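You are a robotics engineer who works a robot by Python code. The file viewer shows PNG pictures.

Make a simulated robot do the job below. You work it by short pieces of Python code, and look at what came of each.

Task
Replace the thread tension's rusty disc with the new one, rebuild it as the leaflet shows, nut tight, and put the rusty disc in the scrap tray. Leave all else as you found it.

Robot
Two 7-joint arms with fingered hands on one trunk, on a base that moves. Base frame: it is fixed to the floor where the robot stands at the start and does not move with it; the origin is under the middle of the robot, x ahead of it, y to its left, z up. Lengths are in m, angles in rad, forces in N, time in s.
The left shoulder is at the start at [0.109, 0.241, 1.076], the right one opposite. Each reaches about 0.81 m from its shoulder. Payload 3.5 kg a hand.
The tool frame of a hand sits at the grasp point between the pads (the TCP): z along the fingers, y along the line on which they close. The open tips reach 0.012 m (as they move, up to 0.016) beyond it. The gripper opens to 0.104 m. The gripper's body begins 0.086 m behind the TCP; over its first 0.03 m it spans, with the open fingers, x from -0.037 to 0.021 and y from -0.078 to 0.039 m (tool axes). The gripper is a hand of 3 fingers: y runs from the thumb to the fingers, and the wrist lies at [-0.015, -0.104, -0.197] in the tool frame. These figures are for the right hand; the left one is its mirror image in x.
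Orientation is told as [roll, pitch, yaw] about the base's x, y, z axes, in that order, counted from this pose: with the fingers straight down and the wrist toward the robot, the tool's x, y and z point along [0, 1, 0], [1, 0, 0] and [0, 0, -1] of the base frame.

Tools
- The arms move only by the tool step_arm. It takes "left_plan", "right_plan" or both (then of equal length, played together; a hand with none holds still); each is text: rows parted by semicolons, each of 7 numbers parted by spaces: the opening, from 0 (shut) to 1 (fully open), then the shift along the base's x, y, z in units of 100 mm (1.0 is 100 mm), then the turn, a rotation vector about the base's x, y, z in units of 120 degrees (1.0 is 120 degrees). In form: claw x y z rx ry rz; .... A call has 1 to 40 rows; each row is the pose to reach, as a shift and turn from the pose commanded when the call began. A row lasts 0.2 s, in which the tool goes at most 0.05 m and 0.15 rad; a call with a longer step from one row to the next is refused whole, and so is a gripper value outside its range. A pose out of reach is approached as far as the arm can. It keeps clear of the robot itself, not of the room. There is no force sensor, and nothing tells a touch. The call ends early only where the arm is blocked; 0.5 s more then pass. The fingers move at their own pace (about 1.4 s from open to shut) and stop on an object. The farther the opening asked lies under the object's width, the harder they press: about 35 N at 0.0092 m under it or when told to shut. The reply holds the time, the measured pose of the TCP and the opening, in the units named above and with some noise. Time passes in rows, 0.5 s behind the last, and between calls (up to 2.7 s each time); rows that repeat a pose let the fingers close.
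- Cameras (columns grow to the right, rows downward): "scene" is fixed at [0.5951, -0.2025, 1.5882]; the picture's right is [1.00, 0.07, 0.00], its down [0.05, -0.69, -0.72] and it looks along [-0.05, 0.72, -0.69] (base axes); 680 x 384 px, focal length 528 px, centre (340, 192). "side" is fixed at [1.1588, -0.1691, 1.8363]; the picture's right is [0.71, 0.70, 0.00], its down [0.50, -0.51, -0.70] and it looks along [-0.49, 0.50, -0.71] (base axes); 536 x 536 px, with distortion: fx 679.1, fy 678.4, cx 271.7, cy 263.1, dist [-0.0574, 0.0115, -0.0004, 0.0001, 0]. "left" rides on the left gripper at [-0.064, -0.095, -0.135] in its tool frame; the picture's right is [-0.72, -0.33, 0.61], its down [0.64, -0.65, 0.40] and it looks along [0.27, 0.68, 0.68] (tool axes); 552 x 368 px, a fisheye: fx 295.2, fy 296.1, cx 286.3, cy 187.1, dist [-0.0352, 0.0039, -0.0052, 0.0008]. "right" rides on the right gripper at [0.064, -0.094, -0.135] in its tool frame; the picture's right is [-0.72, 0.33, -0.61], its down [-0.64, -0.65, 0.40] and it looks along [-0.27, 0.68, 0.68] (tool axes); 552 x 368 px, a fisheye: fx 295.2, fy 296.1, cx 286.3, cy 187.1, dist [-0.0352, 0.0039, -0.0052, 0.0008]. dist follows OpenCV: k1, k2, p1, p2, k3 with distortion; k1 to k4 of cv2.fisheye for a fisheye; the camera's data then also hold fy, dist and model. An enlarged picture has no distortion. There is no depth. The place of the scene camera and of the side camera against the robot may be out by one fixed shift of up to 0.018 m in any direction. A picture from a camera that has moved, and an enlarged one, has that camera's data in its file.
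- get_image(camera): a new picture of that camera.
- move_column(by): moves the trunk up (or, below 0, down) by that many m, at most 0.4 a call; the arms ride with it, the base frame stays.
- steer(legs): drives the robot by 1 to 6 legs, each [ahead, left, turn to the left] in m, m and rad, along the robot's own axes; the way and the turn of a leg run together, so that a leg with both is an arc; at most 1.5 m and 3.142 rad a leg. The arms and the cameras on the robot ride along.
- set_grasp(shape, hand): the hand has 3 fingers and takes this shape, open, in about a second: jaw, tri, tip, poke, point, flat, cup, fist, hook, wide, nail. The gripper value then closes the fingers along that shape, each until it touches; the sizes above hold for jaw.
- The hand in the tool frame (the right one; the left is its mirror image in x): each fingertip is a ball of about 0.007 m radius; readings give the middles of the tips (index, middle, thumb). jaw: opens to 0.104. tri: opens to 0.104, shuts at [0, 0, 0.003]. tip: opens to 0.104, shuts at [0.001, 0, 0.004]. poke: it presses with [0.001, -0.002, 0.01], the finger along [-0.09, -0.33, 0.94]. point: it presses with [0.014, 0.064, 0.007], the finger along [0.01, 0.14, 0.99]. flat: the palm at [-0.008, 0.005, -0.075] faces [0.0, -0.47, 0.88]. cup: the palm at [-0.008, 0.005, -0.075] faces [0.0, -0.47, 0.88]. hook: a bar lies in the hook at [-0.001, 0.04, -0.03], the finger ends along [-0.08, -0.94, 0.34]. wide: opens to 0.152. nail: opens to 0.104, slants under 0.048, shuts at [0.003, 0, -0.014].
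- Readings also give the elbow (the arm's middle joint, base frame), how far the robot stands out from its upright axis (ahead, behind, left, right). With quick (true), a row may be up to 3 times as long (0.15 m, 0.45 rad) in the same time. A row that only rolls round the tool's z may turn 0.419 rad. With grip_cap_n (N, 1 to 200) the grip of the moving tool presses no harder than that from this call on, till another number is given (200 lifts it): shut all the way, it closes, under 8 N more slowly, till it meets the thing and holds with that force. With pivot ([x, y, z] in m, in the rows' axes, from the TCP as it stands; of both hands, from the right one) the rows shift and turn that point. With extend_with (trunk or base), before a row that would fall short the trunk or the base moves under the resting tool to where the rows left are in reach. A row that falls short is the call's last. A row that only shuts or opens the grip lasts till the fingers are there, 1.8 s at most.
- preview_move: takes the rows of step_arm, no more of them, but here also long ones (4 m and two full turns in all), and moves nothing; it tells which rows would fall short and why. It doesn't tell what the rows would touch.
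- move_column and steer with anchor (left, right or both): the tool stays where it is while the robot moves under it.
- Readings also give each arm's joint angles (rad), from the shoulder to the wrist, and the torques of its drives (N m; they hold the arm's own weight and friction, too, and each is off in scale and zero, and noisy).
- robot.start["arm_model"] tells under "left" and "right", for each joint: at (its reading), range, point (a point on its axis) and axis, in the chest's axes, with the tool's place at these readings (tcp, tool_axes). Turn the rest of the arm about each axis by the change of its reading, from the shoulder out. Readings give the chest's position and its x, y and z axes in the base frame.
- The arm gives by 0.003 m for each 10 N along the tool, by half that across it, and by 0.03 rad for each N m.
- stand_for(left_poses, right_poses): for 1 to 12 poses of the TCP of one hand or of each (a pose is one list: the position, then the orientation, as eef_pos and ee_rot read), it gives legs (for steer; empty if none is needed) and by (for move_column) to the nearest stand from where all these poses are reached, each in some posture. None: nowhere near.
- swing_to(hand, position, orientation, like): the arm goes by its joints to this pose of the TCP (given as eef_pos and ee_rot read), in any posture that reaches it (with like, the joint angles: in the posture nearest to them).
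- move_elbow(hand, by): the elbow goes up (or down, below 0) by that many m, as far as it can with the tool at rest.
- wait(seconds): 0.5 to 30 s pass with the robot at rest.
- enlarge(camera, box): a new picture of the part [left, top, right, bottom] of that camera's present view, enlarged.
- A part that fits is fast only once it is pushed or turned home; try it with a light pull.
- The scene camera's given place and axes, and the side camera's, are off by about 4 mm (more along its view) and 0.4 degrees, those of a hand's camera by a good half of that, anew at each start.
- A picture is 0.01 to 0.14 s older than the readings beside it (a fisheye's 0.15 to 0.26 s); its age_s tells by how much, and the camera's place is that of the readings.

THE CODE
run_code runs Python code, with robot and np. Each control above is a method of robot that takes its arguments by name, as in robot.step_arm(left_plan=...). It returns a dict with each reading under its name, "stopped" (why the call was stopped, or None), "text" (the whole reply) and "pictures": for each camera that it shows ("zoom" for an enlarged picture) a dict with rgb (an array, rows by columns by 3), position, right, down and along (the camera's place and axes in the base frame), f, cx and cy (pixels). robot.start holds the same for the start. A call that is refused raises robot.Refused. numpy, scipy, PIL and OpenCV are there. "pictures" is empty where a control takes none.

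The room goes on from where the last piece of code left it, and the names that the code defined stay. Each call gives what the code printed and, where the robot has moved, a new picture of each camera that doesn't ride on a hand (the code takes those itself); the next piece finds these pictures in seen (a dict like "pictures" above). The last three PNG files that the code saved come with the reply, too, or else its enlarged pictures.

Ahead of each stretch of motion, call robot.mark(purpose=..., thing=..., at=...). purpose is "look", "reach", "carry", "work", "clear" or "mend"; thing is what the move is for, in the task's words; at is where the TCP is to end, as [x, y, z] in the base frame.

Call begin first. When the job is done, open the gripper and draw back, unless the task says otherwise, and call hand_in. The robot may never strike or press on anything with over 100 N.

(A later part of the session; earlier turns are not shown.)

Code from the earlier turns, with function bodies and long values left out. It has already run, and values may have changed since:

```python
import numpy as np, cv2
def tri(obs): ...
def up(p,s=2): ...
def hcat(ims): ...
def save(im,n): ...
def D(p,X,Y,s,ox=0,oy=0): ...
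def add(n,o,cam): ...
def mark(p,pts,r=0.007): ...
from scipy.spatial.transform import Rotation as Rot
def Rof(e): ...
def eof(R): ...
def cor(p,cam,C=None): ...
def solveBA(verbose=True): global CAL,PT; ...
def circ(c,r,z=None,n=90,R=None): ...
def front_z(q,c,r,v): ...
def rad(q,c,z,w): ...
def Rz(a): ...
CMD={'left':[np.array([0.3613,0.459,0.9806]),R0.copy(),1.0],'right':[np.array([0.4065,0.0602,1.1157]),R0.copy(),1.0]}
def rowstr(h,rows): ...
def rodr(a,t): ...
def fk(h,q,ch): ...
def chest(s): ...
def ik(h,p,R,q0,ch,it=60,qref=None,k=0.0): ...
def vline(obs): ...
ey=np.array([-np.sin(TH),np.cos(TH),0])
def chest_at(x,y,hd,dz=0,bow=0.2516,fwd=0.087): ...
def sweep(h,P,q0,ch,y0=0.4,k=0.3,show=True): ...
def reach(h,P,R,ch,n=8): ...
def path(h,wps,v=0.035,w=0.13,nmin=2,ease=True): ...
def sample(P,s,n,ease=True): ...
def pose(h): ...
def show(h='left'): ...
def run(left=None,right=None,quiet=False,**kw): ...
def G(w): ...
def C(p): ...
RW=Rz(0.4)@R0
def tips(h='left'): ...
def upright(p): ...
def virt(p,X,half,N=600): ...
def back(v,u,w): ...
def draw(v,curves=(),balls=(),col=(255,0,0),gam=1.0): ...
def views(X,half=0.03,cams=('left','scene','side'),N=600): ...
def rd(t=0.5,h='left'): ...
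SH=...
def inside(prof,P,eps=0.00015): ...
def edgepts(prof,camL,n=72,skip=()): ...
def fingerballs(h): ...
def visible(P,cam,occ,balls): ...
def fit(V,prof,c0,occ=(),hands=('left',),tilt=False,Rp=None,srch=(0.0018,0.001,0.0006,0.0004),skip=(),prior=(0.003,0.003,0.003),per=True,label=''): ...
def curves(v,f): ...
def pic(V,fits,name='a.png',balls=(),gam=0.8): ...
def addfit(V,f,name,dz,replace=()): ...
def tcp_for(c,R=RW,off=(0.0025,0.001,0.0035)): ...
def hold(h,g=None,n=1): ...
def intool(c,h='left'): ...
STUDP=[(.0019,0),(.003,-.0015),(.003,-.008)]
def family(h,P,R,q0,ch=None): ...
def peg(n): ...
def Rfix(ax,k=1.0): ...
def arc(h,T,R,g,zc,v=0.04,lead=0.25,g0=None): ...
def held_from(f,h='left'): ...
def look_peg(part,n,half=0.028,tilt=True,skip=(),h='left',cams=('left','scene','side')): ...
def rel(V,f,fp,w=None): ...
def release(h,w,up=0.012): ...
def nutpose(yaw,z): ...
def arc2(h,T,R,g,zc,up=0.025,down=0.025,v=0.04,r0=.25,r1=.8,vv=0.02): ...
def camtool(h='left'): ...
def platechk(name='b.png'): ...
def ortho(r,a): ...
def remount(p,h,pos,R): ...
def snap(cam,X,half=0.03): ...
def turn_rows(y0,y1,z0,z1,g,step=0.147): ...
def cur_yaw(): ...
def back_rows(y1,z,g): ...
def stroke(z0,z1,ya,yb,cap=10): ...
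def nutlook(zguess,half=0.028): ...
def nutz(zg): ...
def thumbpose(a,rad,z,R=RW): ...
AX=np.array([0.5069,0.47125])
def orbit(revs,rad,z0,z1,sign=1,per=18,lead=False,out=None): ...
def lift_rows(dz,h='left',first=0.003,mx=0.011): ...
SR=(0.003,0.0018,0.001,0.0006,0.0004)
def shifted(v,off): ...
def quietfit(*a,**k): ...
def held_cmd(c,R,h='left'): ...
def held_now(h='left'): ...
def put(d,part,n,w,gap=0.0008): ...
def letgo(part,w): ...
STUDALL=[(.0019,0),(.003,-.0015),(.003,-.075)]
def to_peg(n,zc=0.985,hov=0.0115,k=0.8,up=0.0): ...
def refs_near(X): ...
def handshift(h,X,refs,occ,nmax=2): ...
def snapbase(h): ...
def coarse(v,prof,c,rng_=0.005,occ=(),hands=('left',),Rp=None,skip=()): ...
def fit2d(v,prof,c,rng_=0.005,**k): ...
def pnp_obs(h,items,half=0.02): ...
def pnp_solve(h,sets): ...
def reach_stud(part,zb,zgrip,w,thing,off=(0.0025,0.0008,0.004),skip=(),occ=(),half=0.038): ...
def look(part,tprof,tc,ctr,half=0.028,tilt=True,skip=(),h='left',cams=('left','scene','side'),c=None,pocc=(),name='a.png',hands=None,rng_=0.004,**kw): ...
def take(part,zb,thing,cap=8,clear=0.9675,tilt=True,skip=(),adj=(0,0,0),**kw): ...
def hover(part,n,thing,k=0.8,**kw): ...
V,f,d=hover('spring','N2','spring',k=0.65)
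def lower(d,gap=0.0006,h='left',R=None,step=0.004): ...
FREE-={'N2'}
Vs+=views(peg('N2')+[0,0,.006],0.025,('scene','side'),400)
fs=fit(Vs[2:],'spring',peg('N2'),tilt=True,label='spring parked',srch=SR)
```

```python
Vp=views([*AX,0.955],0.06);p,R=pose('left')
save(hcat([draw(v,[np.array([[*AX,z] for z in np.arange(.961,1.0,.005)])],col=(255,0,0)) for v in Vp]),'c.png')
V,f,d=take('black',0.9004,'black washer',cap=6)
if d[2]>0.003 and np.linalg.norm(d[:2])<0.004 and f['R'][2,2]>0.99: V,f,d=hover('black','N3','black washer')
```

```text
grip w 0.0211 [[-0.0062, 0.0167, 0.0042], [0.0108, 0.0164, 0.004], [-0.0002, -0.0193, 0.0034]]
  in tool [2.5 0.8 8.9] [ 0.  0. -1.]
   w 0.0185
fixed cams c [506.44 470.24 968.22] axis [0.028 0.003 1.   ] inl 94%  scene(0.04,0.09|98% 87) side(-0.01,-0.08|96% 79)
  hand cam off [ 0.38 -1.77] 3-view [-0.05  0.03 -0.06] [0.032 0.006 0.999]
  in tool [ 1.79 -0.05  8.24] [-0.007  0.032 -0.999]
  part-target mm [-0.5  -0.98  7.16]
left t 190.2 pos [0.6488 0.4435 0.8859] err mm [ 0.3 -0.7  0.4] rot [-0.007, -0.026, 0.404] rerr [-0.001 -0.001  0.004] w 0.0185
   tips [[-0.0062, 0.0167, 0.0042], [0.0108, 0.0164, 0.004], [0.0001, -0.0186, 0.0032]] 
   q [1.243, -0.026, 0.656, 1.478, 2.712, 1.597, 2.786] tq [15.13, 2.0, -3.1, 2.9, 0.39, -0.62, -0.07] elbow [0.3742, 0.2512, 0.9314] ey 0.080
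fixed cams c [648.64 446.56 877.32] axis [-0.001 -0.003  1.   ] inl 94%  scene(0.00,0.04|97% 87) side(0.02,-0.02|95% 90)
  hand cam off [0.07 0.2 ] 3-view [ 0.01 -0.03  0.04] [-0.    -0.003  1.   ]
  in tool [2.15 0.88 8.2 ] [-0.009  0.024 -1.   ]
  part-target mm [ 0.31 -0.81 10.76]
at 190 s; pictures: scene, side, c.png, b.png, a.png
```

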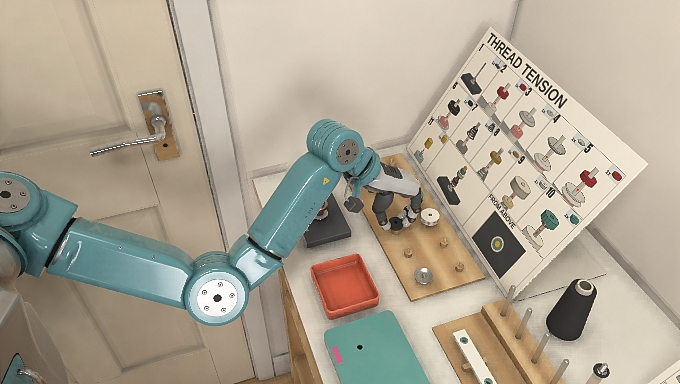

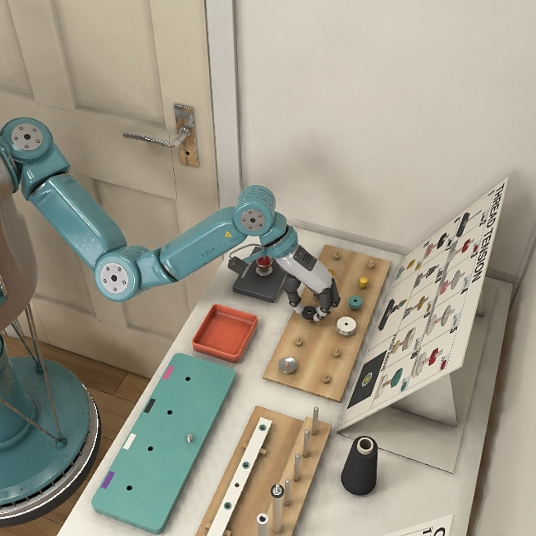

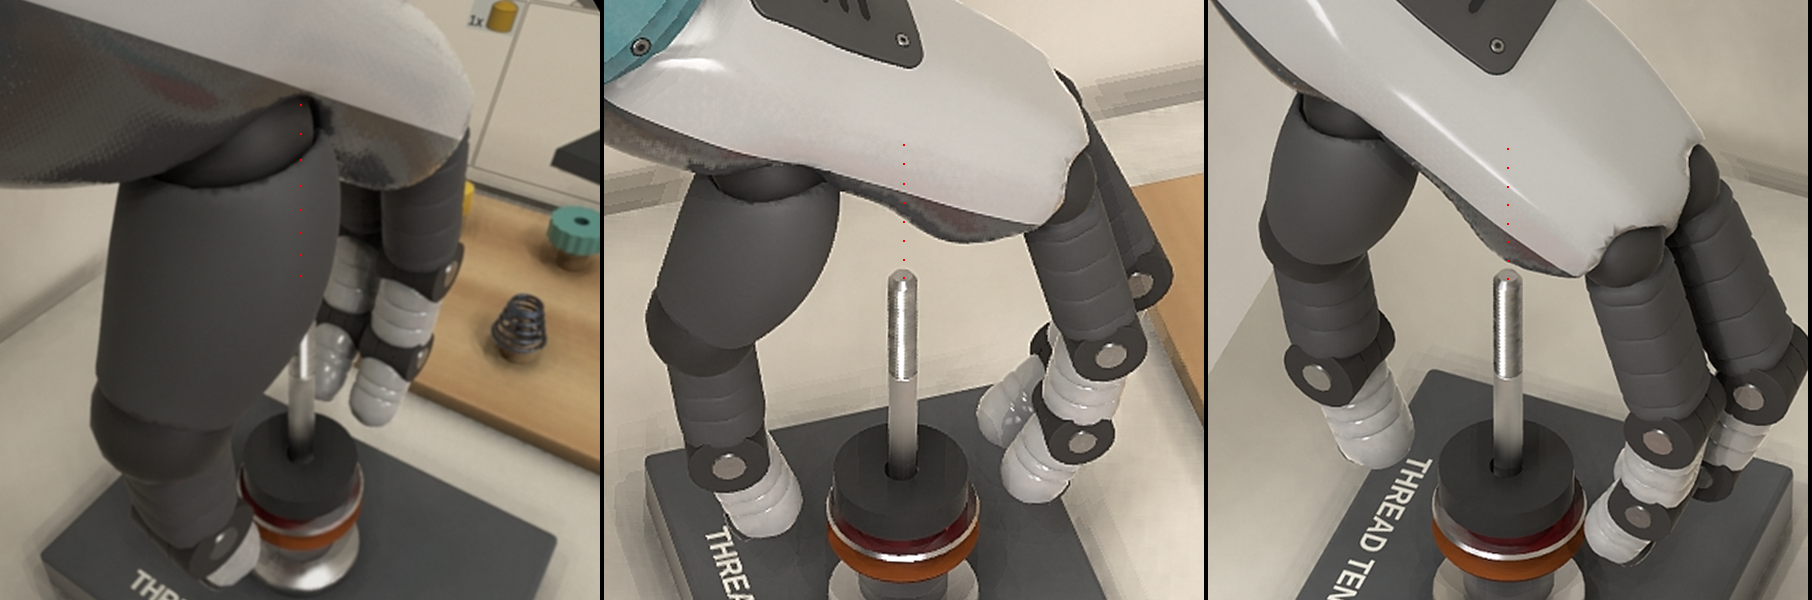

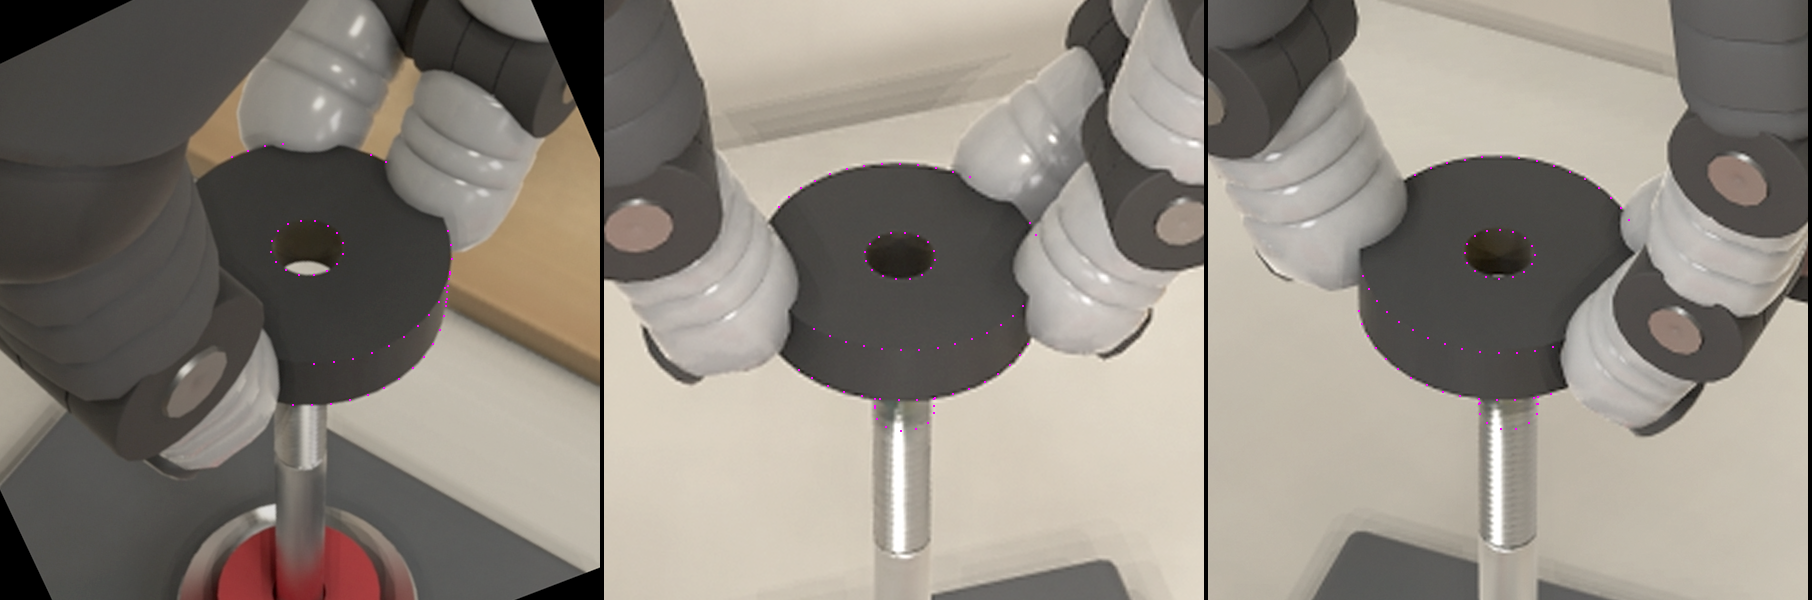

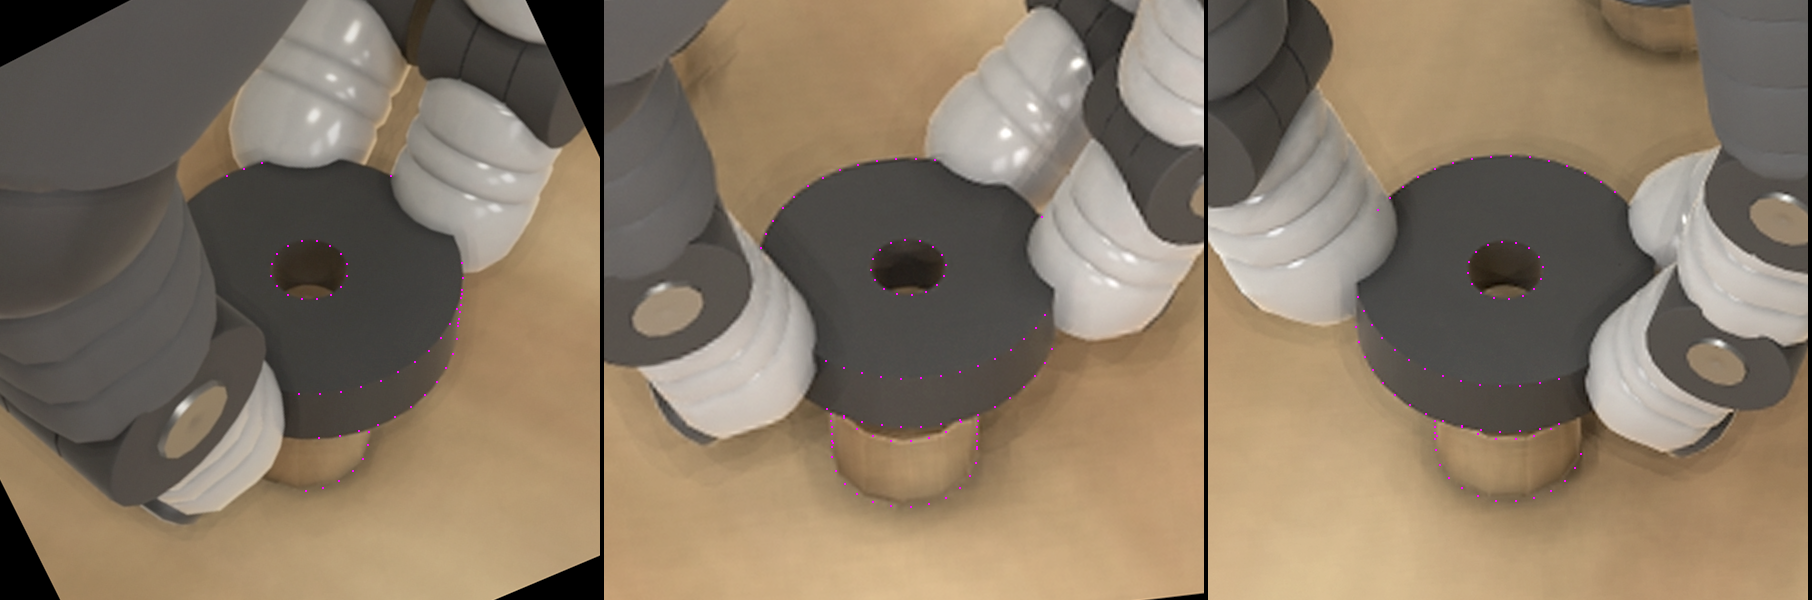

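```python
SH['felt']=[(.0035,.006),(.0107,.006),(.0107,0)]
SH['dish']=[(.0158,.0036),(.0158,.0023),(.0116,0)]
SH['dishfelt']=[(.0035,.0067),(.0107,.0067),(.0107,.0036),(.0158,.0036),(.0158,.0023),(.0116,0)]
SH['dome']=[(.0035,.0037),(.0120,.0037),(.0158,.0012),(.0158,0)]
e=put(d,'black','N3',0.04)
if e[2]<0.002 and np.linalg.norm(e[:2])<0.0015:
    letgo('black washer on its peg',0.040);FREE-={'N3'}
    V,f=reach_stud('dishfelt',0.8938,0.8970,0.043,'upper disc with its felt',half=0.036,skip=(2,))
    ff=fit(V[1:],'felt',[*AX,.8946],label='felt',occ=[(STUDALL,np.r_[AX,.961])],skip=(2,))
```

```text
seated c [647.89 447.08 867.83] axis [-0.001 -0.004  1.   ] inl 97%  scene(-0.03,-0.05|97% 87) side(-0.01,0.05|98% 89)
  on peg mm [-0.44 -0.27  1.23]
left t 195.5 pos [0.507  0.4701 0.9003] err mm [-0.1  1.5 -0.7] rot [-0.003, 0.001, 0.404] rerr [-0.003 -0.     0.004] w 0.0421
   tips [[-0.0054, 0.0274, 0.0045], [0.0108, 0.0276, 0.0051], [0.0, -0.029, 0.0028]] 
   q [1.141, -0.038, 0.805, 2.014, 2.714, 1.972, 2.461] tq [12.15, 1.96, -3.25, 1.61, 0.43, -0.53, -0.07] elbow [0.3548, 0.2497, 0.9006] ey 0.086
dishfelt c [506.63 471.83 893.41] axis  inl 88% 
felt c [506.7  471.71 894.34] axis  inl 98%  scene(-0.01,-0.02|100% 73) side(0.06,-0.04|100% 71)
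at 196 s; pictures: scene, side, b.png, a.png
```

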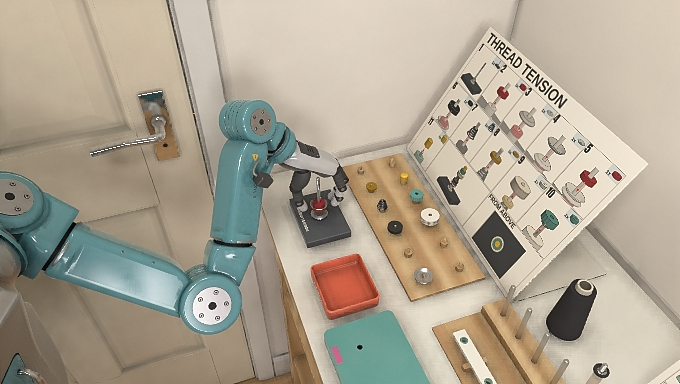

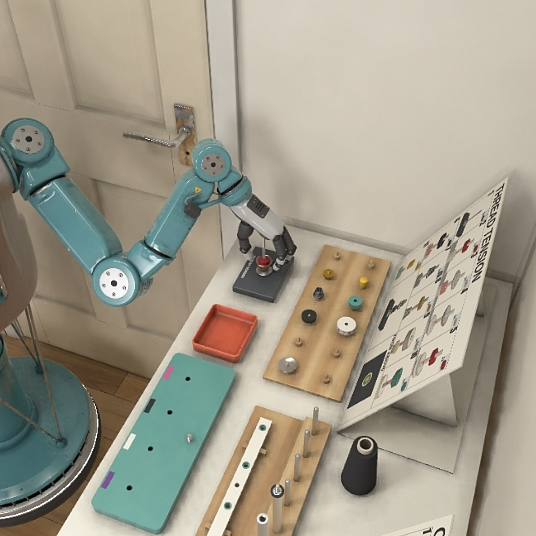

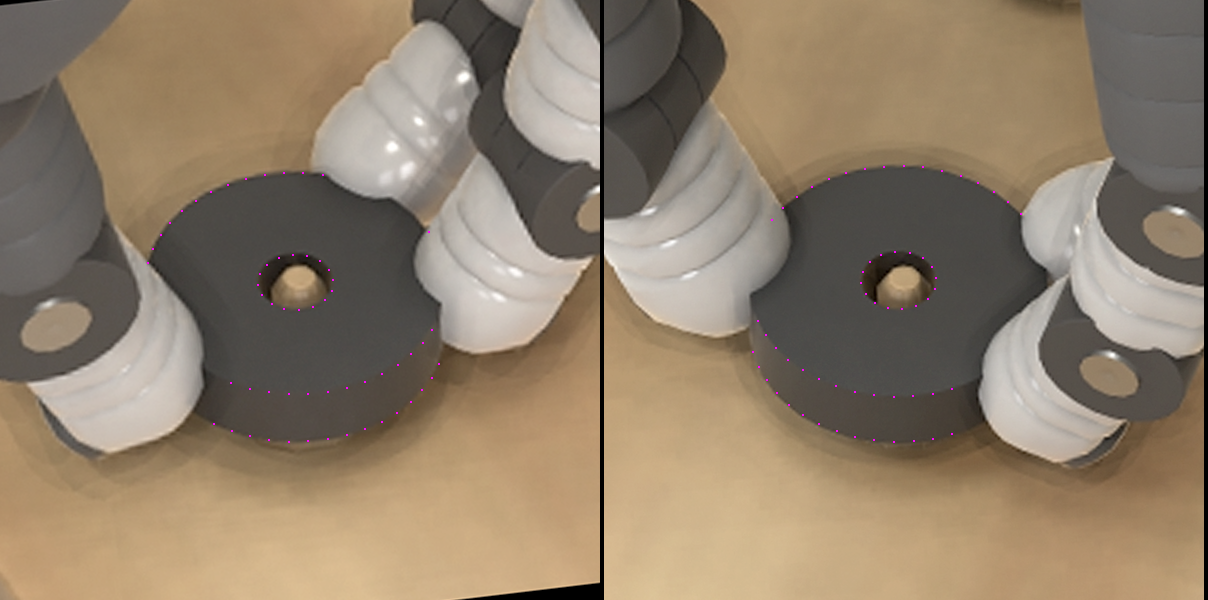

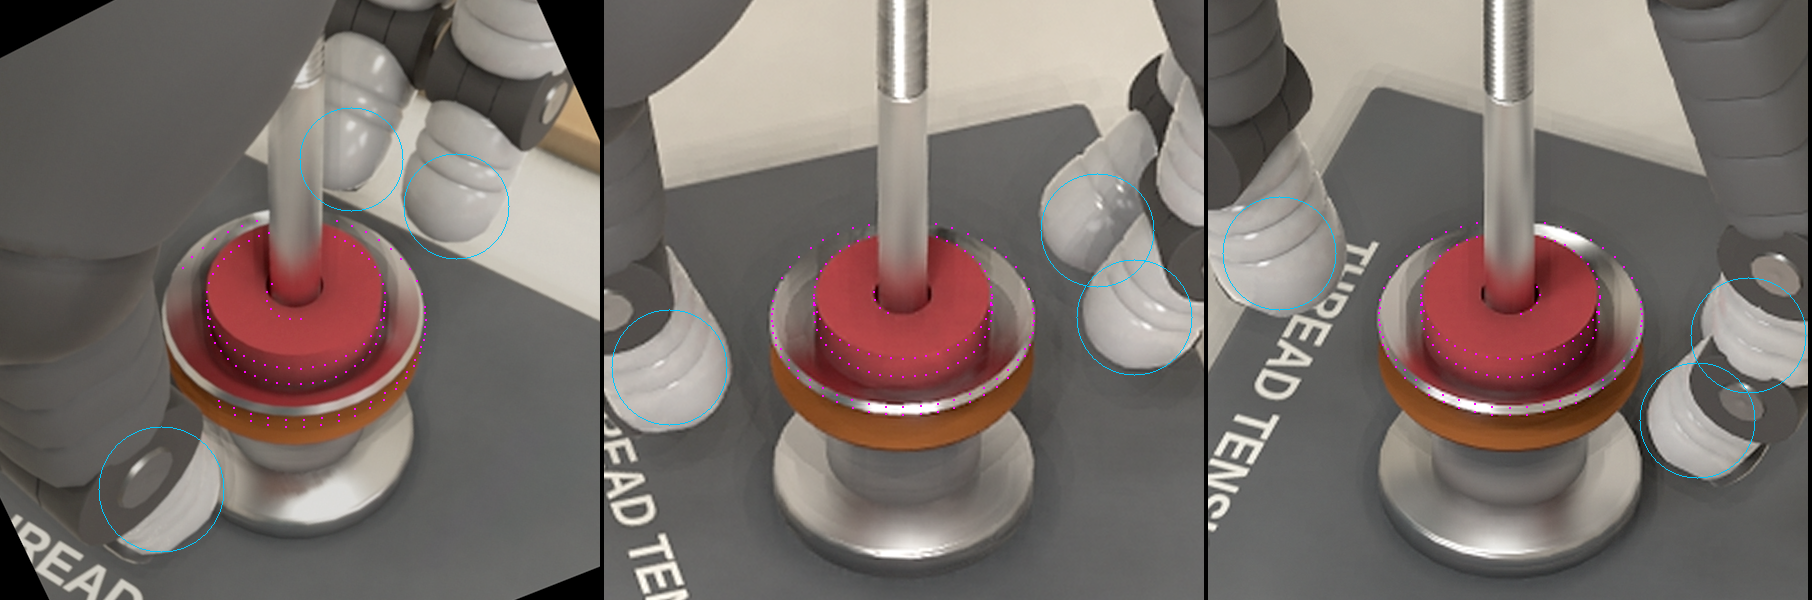

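```python
robot.mark(purpose='reach',thing='upper disc with its felt',at=list(CMD['left'][0]))
run(hold('left',0.0),grip_cap_n=4)
held_cmd(np.r_[AX,.8936],np.eye(3))
l=lift_rows(0.02,first=0.002);robot.mark(purpose='carry',thing='upper disc with its felt off the stud',at=list(l[-1][0]+[0,0,.054]))
run(l)
c,_=held_now();V,f,d=look('dishfelt',STUDP,np.r_[AX,.961],c-[0,0,.004],0.033,skip=(2,),pocc=[(STUDALL,np.r_[AX,.961])])
```

```text
left t 196.8 pos [0.507  0.4701 0.9005] err mm [-0.1  1.5 -0.5] rot [-0.003, 0.001, 0.404] rerr [-0.003 -0.     0.004] w 0.0247
   tips [[-0.0057, 0.0208, 0.0037], [0.0109, 0.0182, 0.0035], [0.0009, -0.0209, 0.0031]] 
   q [1.141, -0.038, 0.805, 2.012, 2.714, 1.972, 2.461] tq [11.83, 1.99, -3.07, 1.71, 0.44, -0.53, -0.1] elbow [0.3554, 0.2512, 0.9019] ey 0.088
  in tool [2.5 0.8 7.4] [-0.  0. -1.]
left t 198.4 pos [0.5075 0.4683 0.9201] err mm [ 0.4 -0.3 -0.9] rot [-0.003, 0.001, 0.404] rerr [-0.003 -0.     0.004] w 0.0205
   tips [[-0.0065, 0.0171, 0.0026], [0.0113, 0.0149, 0.0038], [-0.0013, -0.0146, 0.0017]] 
   q [1.19, -0.023, 0.78, 2.007, 2.679, 2.012, 2.454] tq [12.51, 2.26, -3.37, 1.23, 0.52, -0.54, -0.06] elbow [0.3661, 0.2547, 0.9133] ey 0.086
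fixed cams c [504.86 471.69 911.68] axis [-0.02  -0.024  1.   ] inl 79%  scene(1.09,-0.01|86% 76) side(0.06,-0.04|75% 87)
  hand cam off [-2.07  4.54] 3-view [-0.05 -0.06 -0.05] [-0.012 -0.027  1.   ]
  in tool [ 3.67 -0.97  9.38] [-0.02  -0.022 -1.   ]
  part-target mm [ -2.09   0.39 -49.38]
at 199 s; pictures: scene, side, a.png
```

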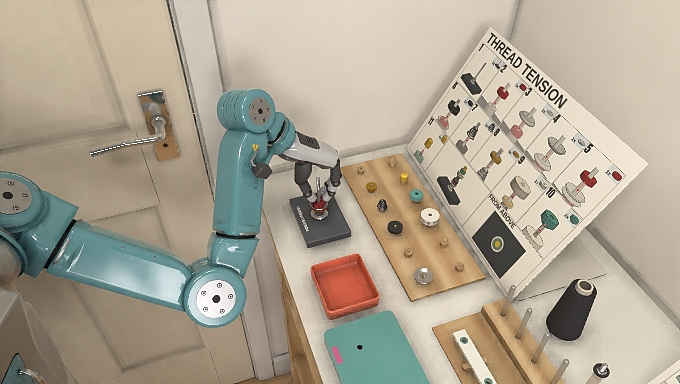

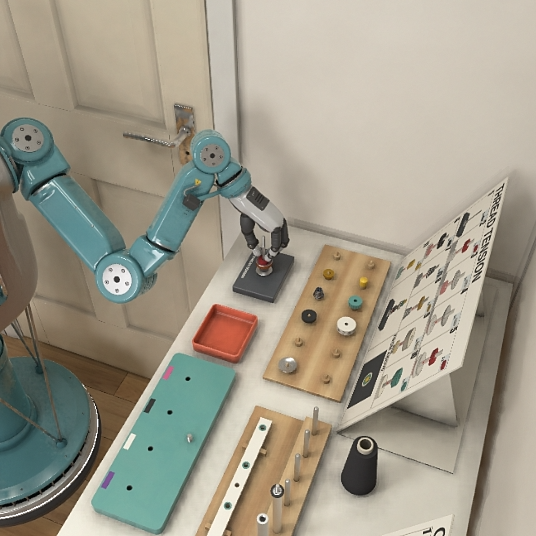

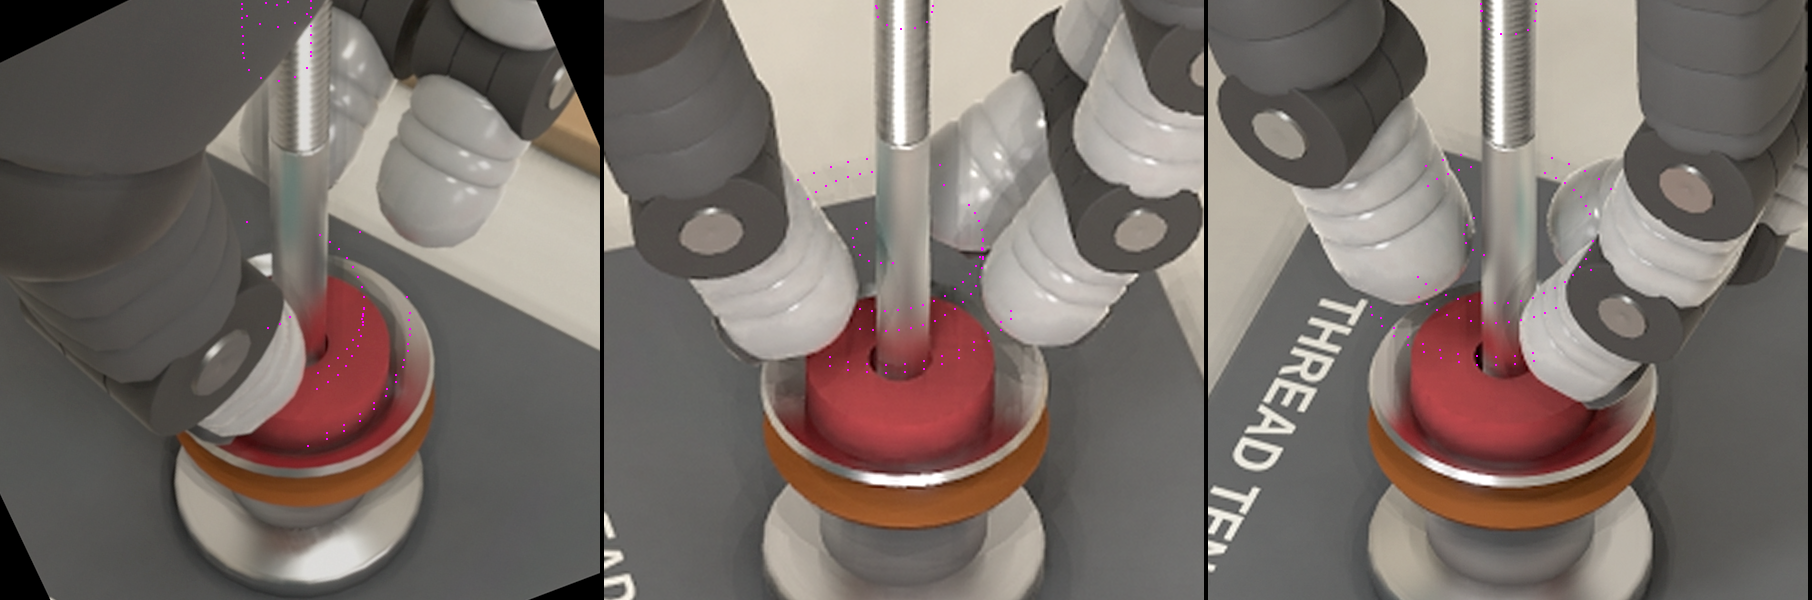

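```python
vs,vd=V[1],V[2];p,R=pose('left')
for nm,a,b,t in[('index',(1047,283),(1583,338),0),('thumb',(785,288),(1392,228),2),('middle',(983,188),(1610,222),1)]:
    X,res=tri([(vs,a[0]-604,a[1]),(vd,b[0]-1208,b[1])]);print(nm,np.round(X*1e3,1),res,'vs reading',np.round((X-tips()[t])*1e3,1),'vs cmd',np.round(CMD['left'][1].T@(X-CMD['left'][0])*1e3,1))
V2=views([*AX,.912],0.028)
save(hcat([draw(v,[],tips()) for v in V2]),'a.png')
f=fit(V2[1:],'dishfelt',[*AX,.8936],tilt=True,skip=(2,),occ=[(STUDALL,np.r_[AX,.961])],label='dish')
```

```text
index [523.2 466.7 918.6] [0. 0.] vs reading [-2.6 -2.4  1.1] vs cmd [-8.1 14.   2.4]
thumb [494.5 465.6 915.6] [0.0002 0.0002] vs reading [-0.1  4.2 -2.8] vs cmd [  2.1 -12.8   5.4]
middle [514.5 479.3 920.6] [0.0006 0.0006] vs reading [-2.3 -5.2  4.3] vs cmd [ 7.  11.   0.4]
dish c [506.76 471.15 893.6 ] axis [-0.009  0.043  0.999] inl 78%  scene(0.01,0.06|81% 165) side(0.05,-0.06|79% 139)
at 199 s; pictures: a.png
```

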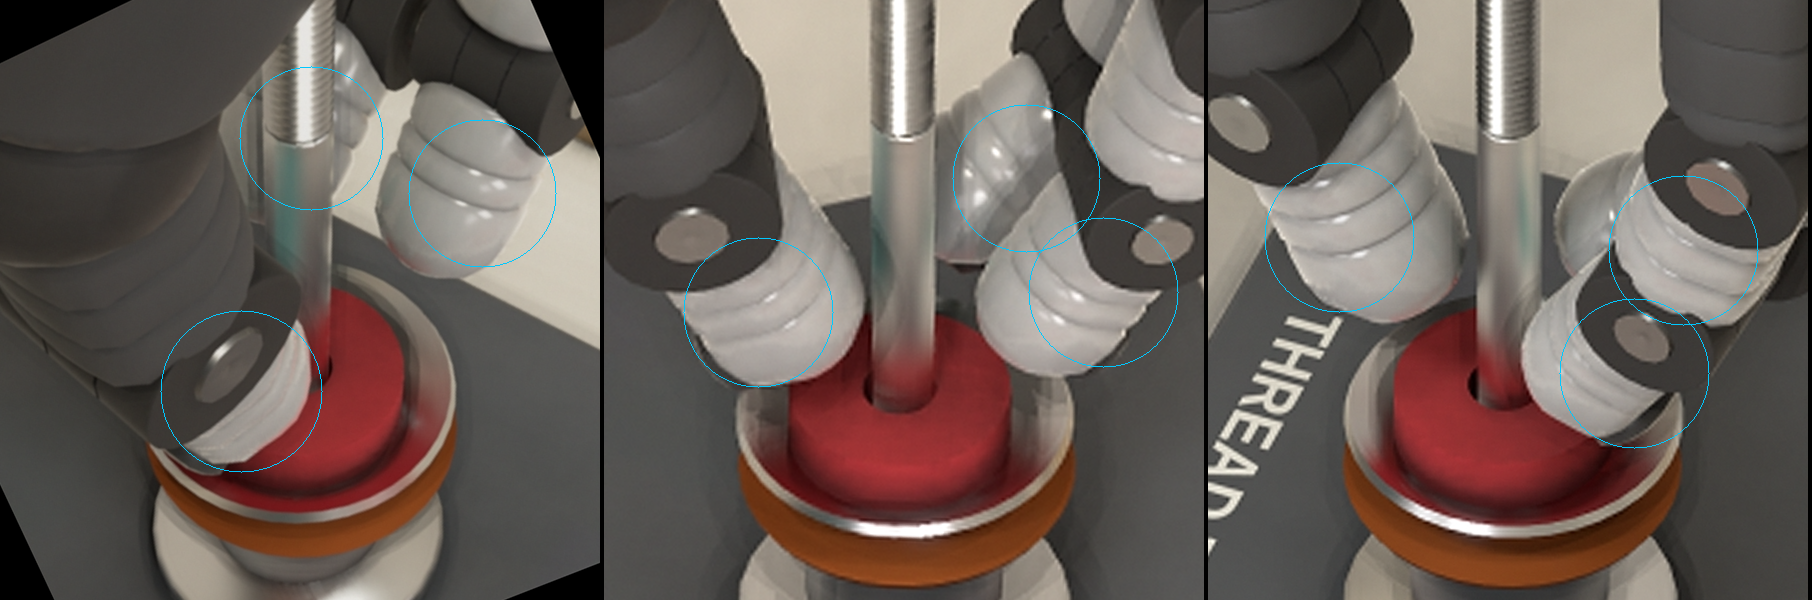

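```python
T=tcp_for([*AX,0.8955],RW,(0.0025,0.0008,0.004))
robot.mark(purpose='mend',thing='upper disc with its felt, grip anew',at=list(T))
p0=CMD['left'][0];g=G(0.040)
run([(p0,RW,g)]+[(p0+(T-p0)*s,RW,g) for s in(.35,.7,.92,1)],quiet=True);rd()
V=views([*AX,.897],0.04,N=800)
ring=[circ(AX,.0158,.8965,60)]
save(hcat([draw(v,ring,tips(),col=(255,0,255))[100:650] for v in V[1:]]),'a.png')
save(draw(V[0],ring,tips(),col=(255,0,255)),'b.png')
```

```text
left t 201.4 pos [0.5083 0.4687 0.8999] err mm [1.2 0.1 0.4] rot [-0.003, 0.001, 0.404] rerr [-0.003 -0.     0.004] w 0.0398
   tips [[-0.0061, 0.0272, 0.0036], [0.0111, 0.0271, 0.0043], [-0.0003, -0.0276, 0.0028]] 
   q [1.115, -0.019, 0.78, 2.016, 2.745, 1.983, 2.498] tq [12.01, 2.15, -3.18, 1.47, 0.44, -0.57, -0.1] elbow [0.354, 0.2561, 0.8932] ey 0.093
at 201 s; pictures: scene, side, a.png, b.png
```

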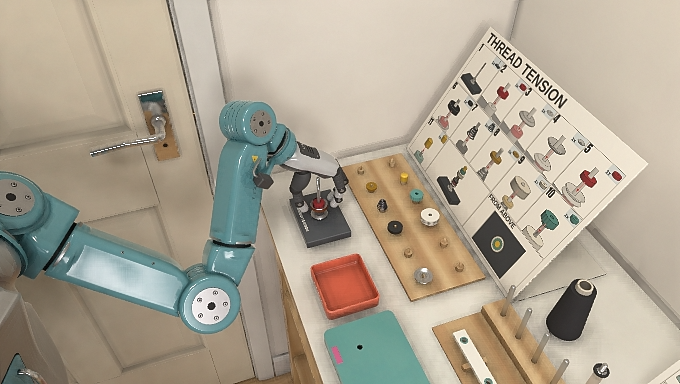

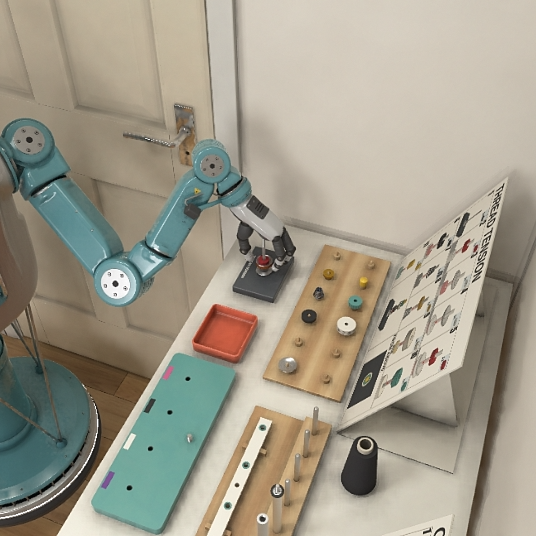

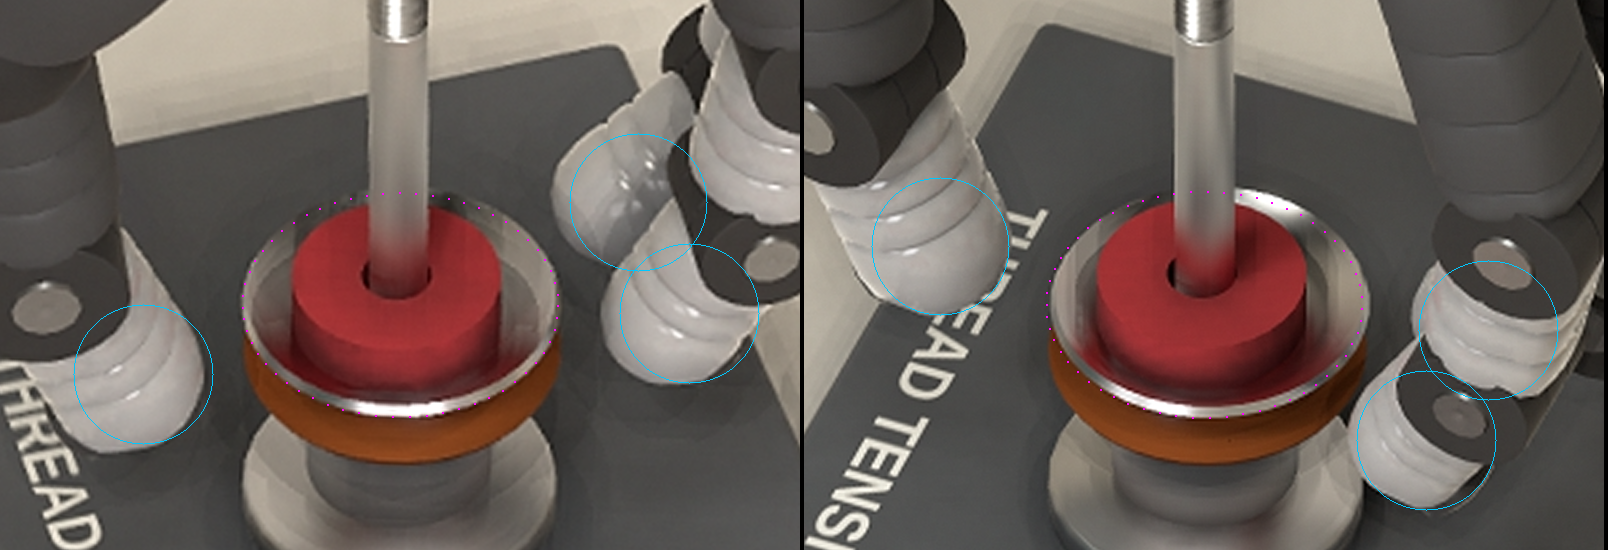

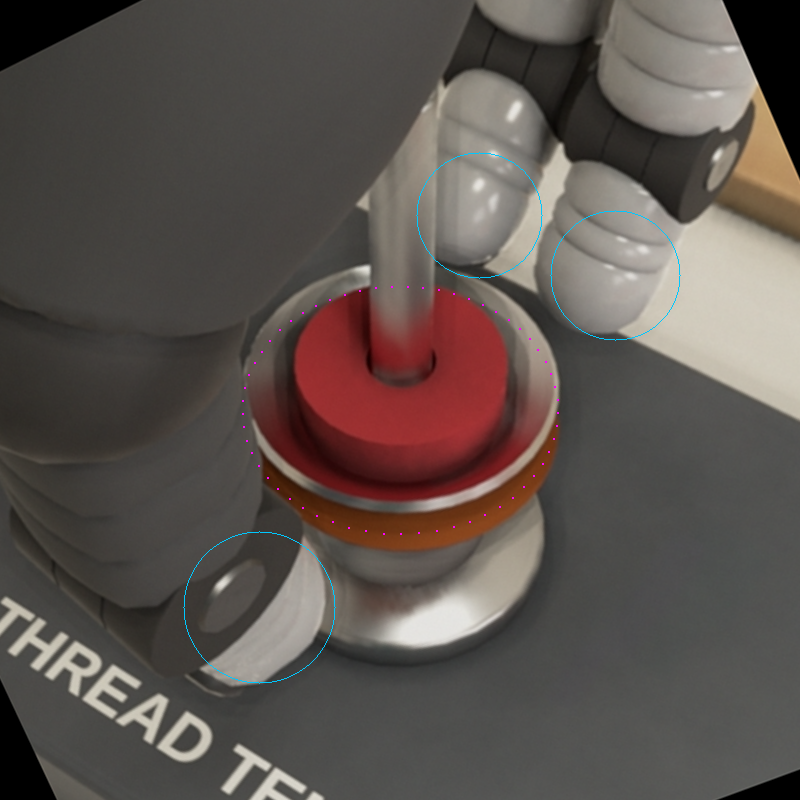

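```python
T=CMD['left'][0]+[0,0,-0.0007]
run([(T,RW,CMD['left'][2]),(T,RW,0.0)],grip_cap_n=6);rd(1.0)
V=views([*AX,.897],0.032)
f=fit(V[1:],'dishfelt',[*AX,.8936],tilt=True,skip=(2,),occ=[(STUDALL,np.r_[AX,.961])],label='dish');pic(V,[f])
```

```text
left t 203.1 pos [0.5084 0.4685 0.9005] err mm [ 1.3 -0.1  1.7] rot [-0.003, 0.001, 0.404] rerr [-0.003 -0.     0.004] w 0.0236
   tips [[-0.0056, 0.0155, 0.0039], [0.0106, 0.0176, 0.0031], [-0.0001, -0.0211, 0.0028]] 
   q [1.117, -0.019, 0.778, 2.016, 2.745, 1.984, 2.498] tq [11.18, 2.74, -2.64, 1.65, 0.26, -0.46, -0.11] elbow [0.3524, 0.2545, 0.8954] ey 0.092
left t 204.1 pos [0.5084 0.4685 0.9005] err mm [ 1.3 -0.1  1.7] rot [-0.003, 0.001, 0.404] rerr [-0.003 -0.     0.004] w 0.0232
   tips [[-0.0078, 0.0145, 0.0038], [0.0106, 0.0176, 0.0031], [-0.0001, -0.0211, 0.0028]] 
   q [1.117, -0.019, 0.78, 2.016, 2.745, 1.984, 2.498] tq [11.23, 2.17, -2.67, 1.44, 0.28, -0.48, -0.16] elbow [0.3524, 0.2545, 0.8954] ey 0.092
dish c [507.31 472.34 893.72] axis [-0.048 -0.126  0.991] inl 76%  scene(-0.02,0.10|77% 108) side(0.04,-0.07|78% 112)
at 204 s; pictures: scene, side, a.png
```

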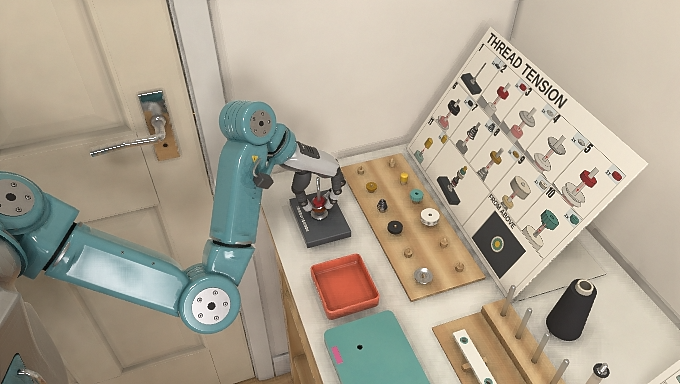

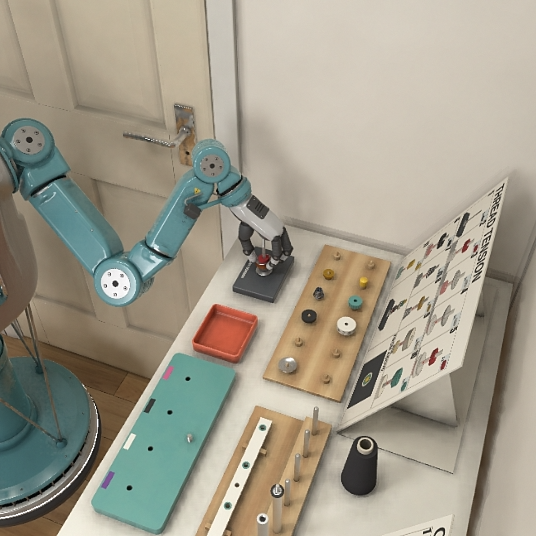

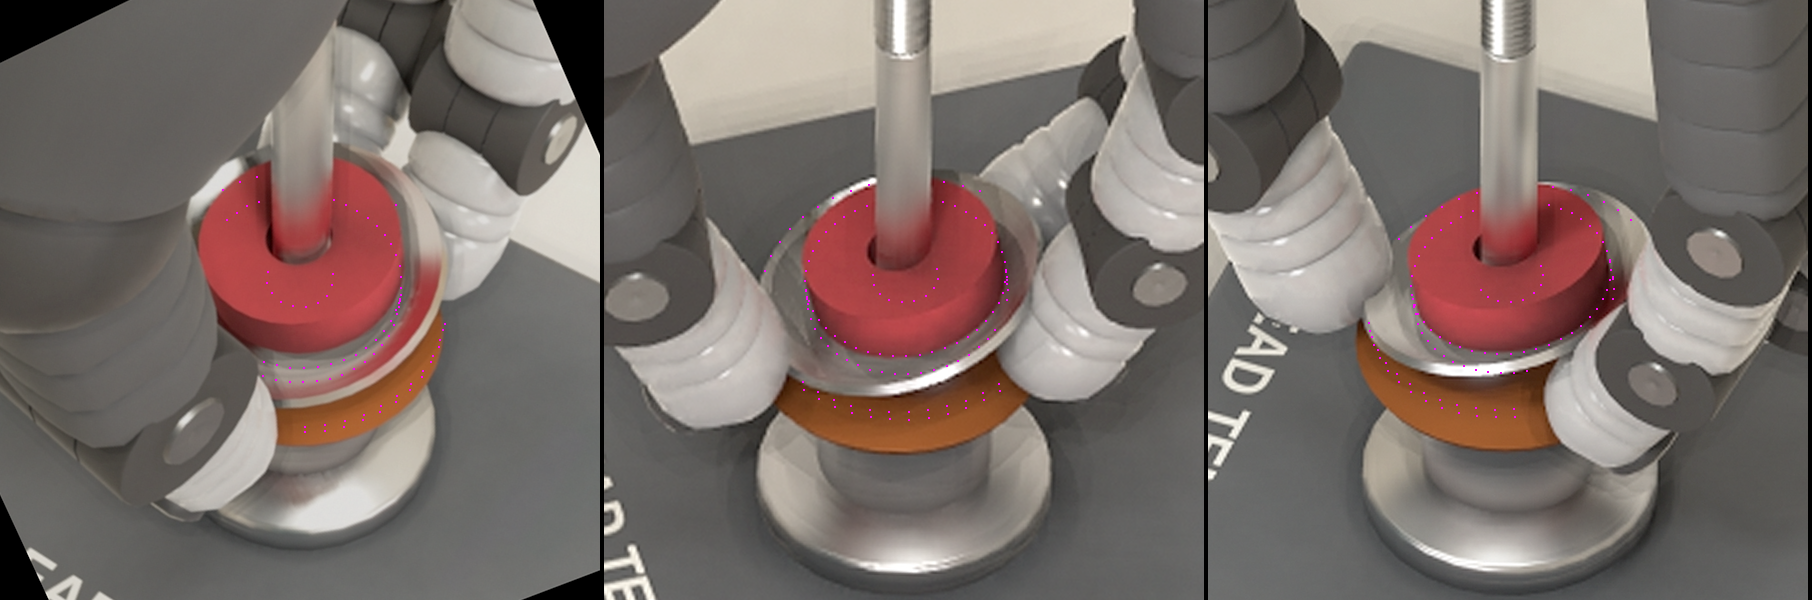

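```python
RD=Rot.from_rotvec(-0.025*ey).as_matrix()@RW
T=CMD['left'][0]+[-0.0003,0,-0.0014]
robot.mark(purpose='mend',thing='upper disc with its felt, lighter grip',at=list(T))
run(hold('left',G(0.036))+[(T,RD,G(0.036))],quiet=True);show()
run([(T,RD,G(0.027))]);
def dishlook(c,part='dishfelt',skip=(2,),half=0.032,pic_=True,Rp=None):
    V=views(np.array(c)+[0,0,.003],half);oc=[(STUDALL,np.r_[AX,.961])];A=[];b=[];c=np.array(c)
    for v in V[1:]:
        c1,s=coarse(v,part,c,0.004,occ=oc,skip=skip,Rp=Rp)
        for ax in('right','down'): A.append(v[ax]);b.append((c1-c)@v[ax])
    c=c+np.linalg.lstsq(np.vstack([A,0.3*np.eye(3)]),np.r_[b,0,0,0],rcond=None)[0]
    f=fit(V[1:],part,c,tilt=True,skip=skip,occ=oc,label=part,srch=SR[1:],Rp=Rp)
    if pic_:pic(V,[f])
    return V,f
V,f=dishlook([*AX,.8945],pic_=False);rd(1.0);V,f=dishlook(f['c'])
```

```text
left t 205.7 pos [0.507  0.4681 0.8975] err mm [ 0.2 -0.5  0.1] rot [0.002, -0.026, 0.402] rerr [ 0.002 -0.     0.002] w 0.0366
   tips [[-0.0063, 0.0252, 0.0039], [0.0114, 0.0254, 0.0042], [-0.0007, -0.0266, 0.0026]] 
   q [1.1, -0.033, 0.787, 2.042, 2.761, 1.963, 2.489] tq [11.22, 1.51, -2.94, 2.14, 0.53, -0.65, -0.08] elbow [0.3496, 0.2515, 0.8926] ey 0.090
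left t 207.0 pos [0.5073 0.4681 0.8977] err mm [ 0.5 -0.5  0.3] rot [0.002, -0.026, 0.402] rerr [ 0.002 -0.     0.002] w 0.0268
   tips [[-0.006, 0.0193, 0.0042], [0.0115, 0.0202, 0.0044], [0.0002, -0.0208, 0.0031]] 
   q [1.101, -0.033, 0.787, 2.042, 2.761, 1.963, 2.491] tq [11.47, 3.06, -3.13, 1.84, 0.35, -0.45, -0.13] elbow [0.3496, 0.2515, 0.8926] ey 0.090
dishfelt c [506.81 471.34 894.16] axis [-0.042  0.027  0.999] inl 83%  scene(0.06,0.04|78% 140) side(0.01,-0.05|90% 140)
left t 208.0 pos [0.5072 0.468  0.8979] err mm [ 0.4 -0.6  0.5] rot [0.002, -0.026, 0.402] rerr [ 0.002 -0.     0.002] w 0.024
   tips [[-0.0057, 0.0197, 0.0039], [0.0108, 0.0185, 0.0037], [0.0002, -0.0208, 0.0031]] 
   q [1.101, -0.033, 0.787, 2.042, 2.759, 1.963, 2.491] tq [11.41, 2.44, -3.03, 1.69, 0.32, -0.48, -0.13] elbow [0.3496, 0.2515, 0.8926] ey 0.090
dishfelt c [507.31 471.63 896.43] axis [-0.157  0.048  0.987] inl 88%  scene(0.04,0.03|91% 149) side(-0.00,-0.04|90% 152)
at 208 s; pictures: scene, side, a.png
```

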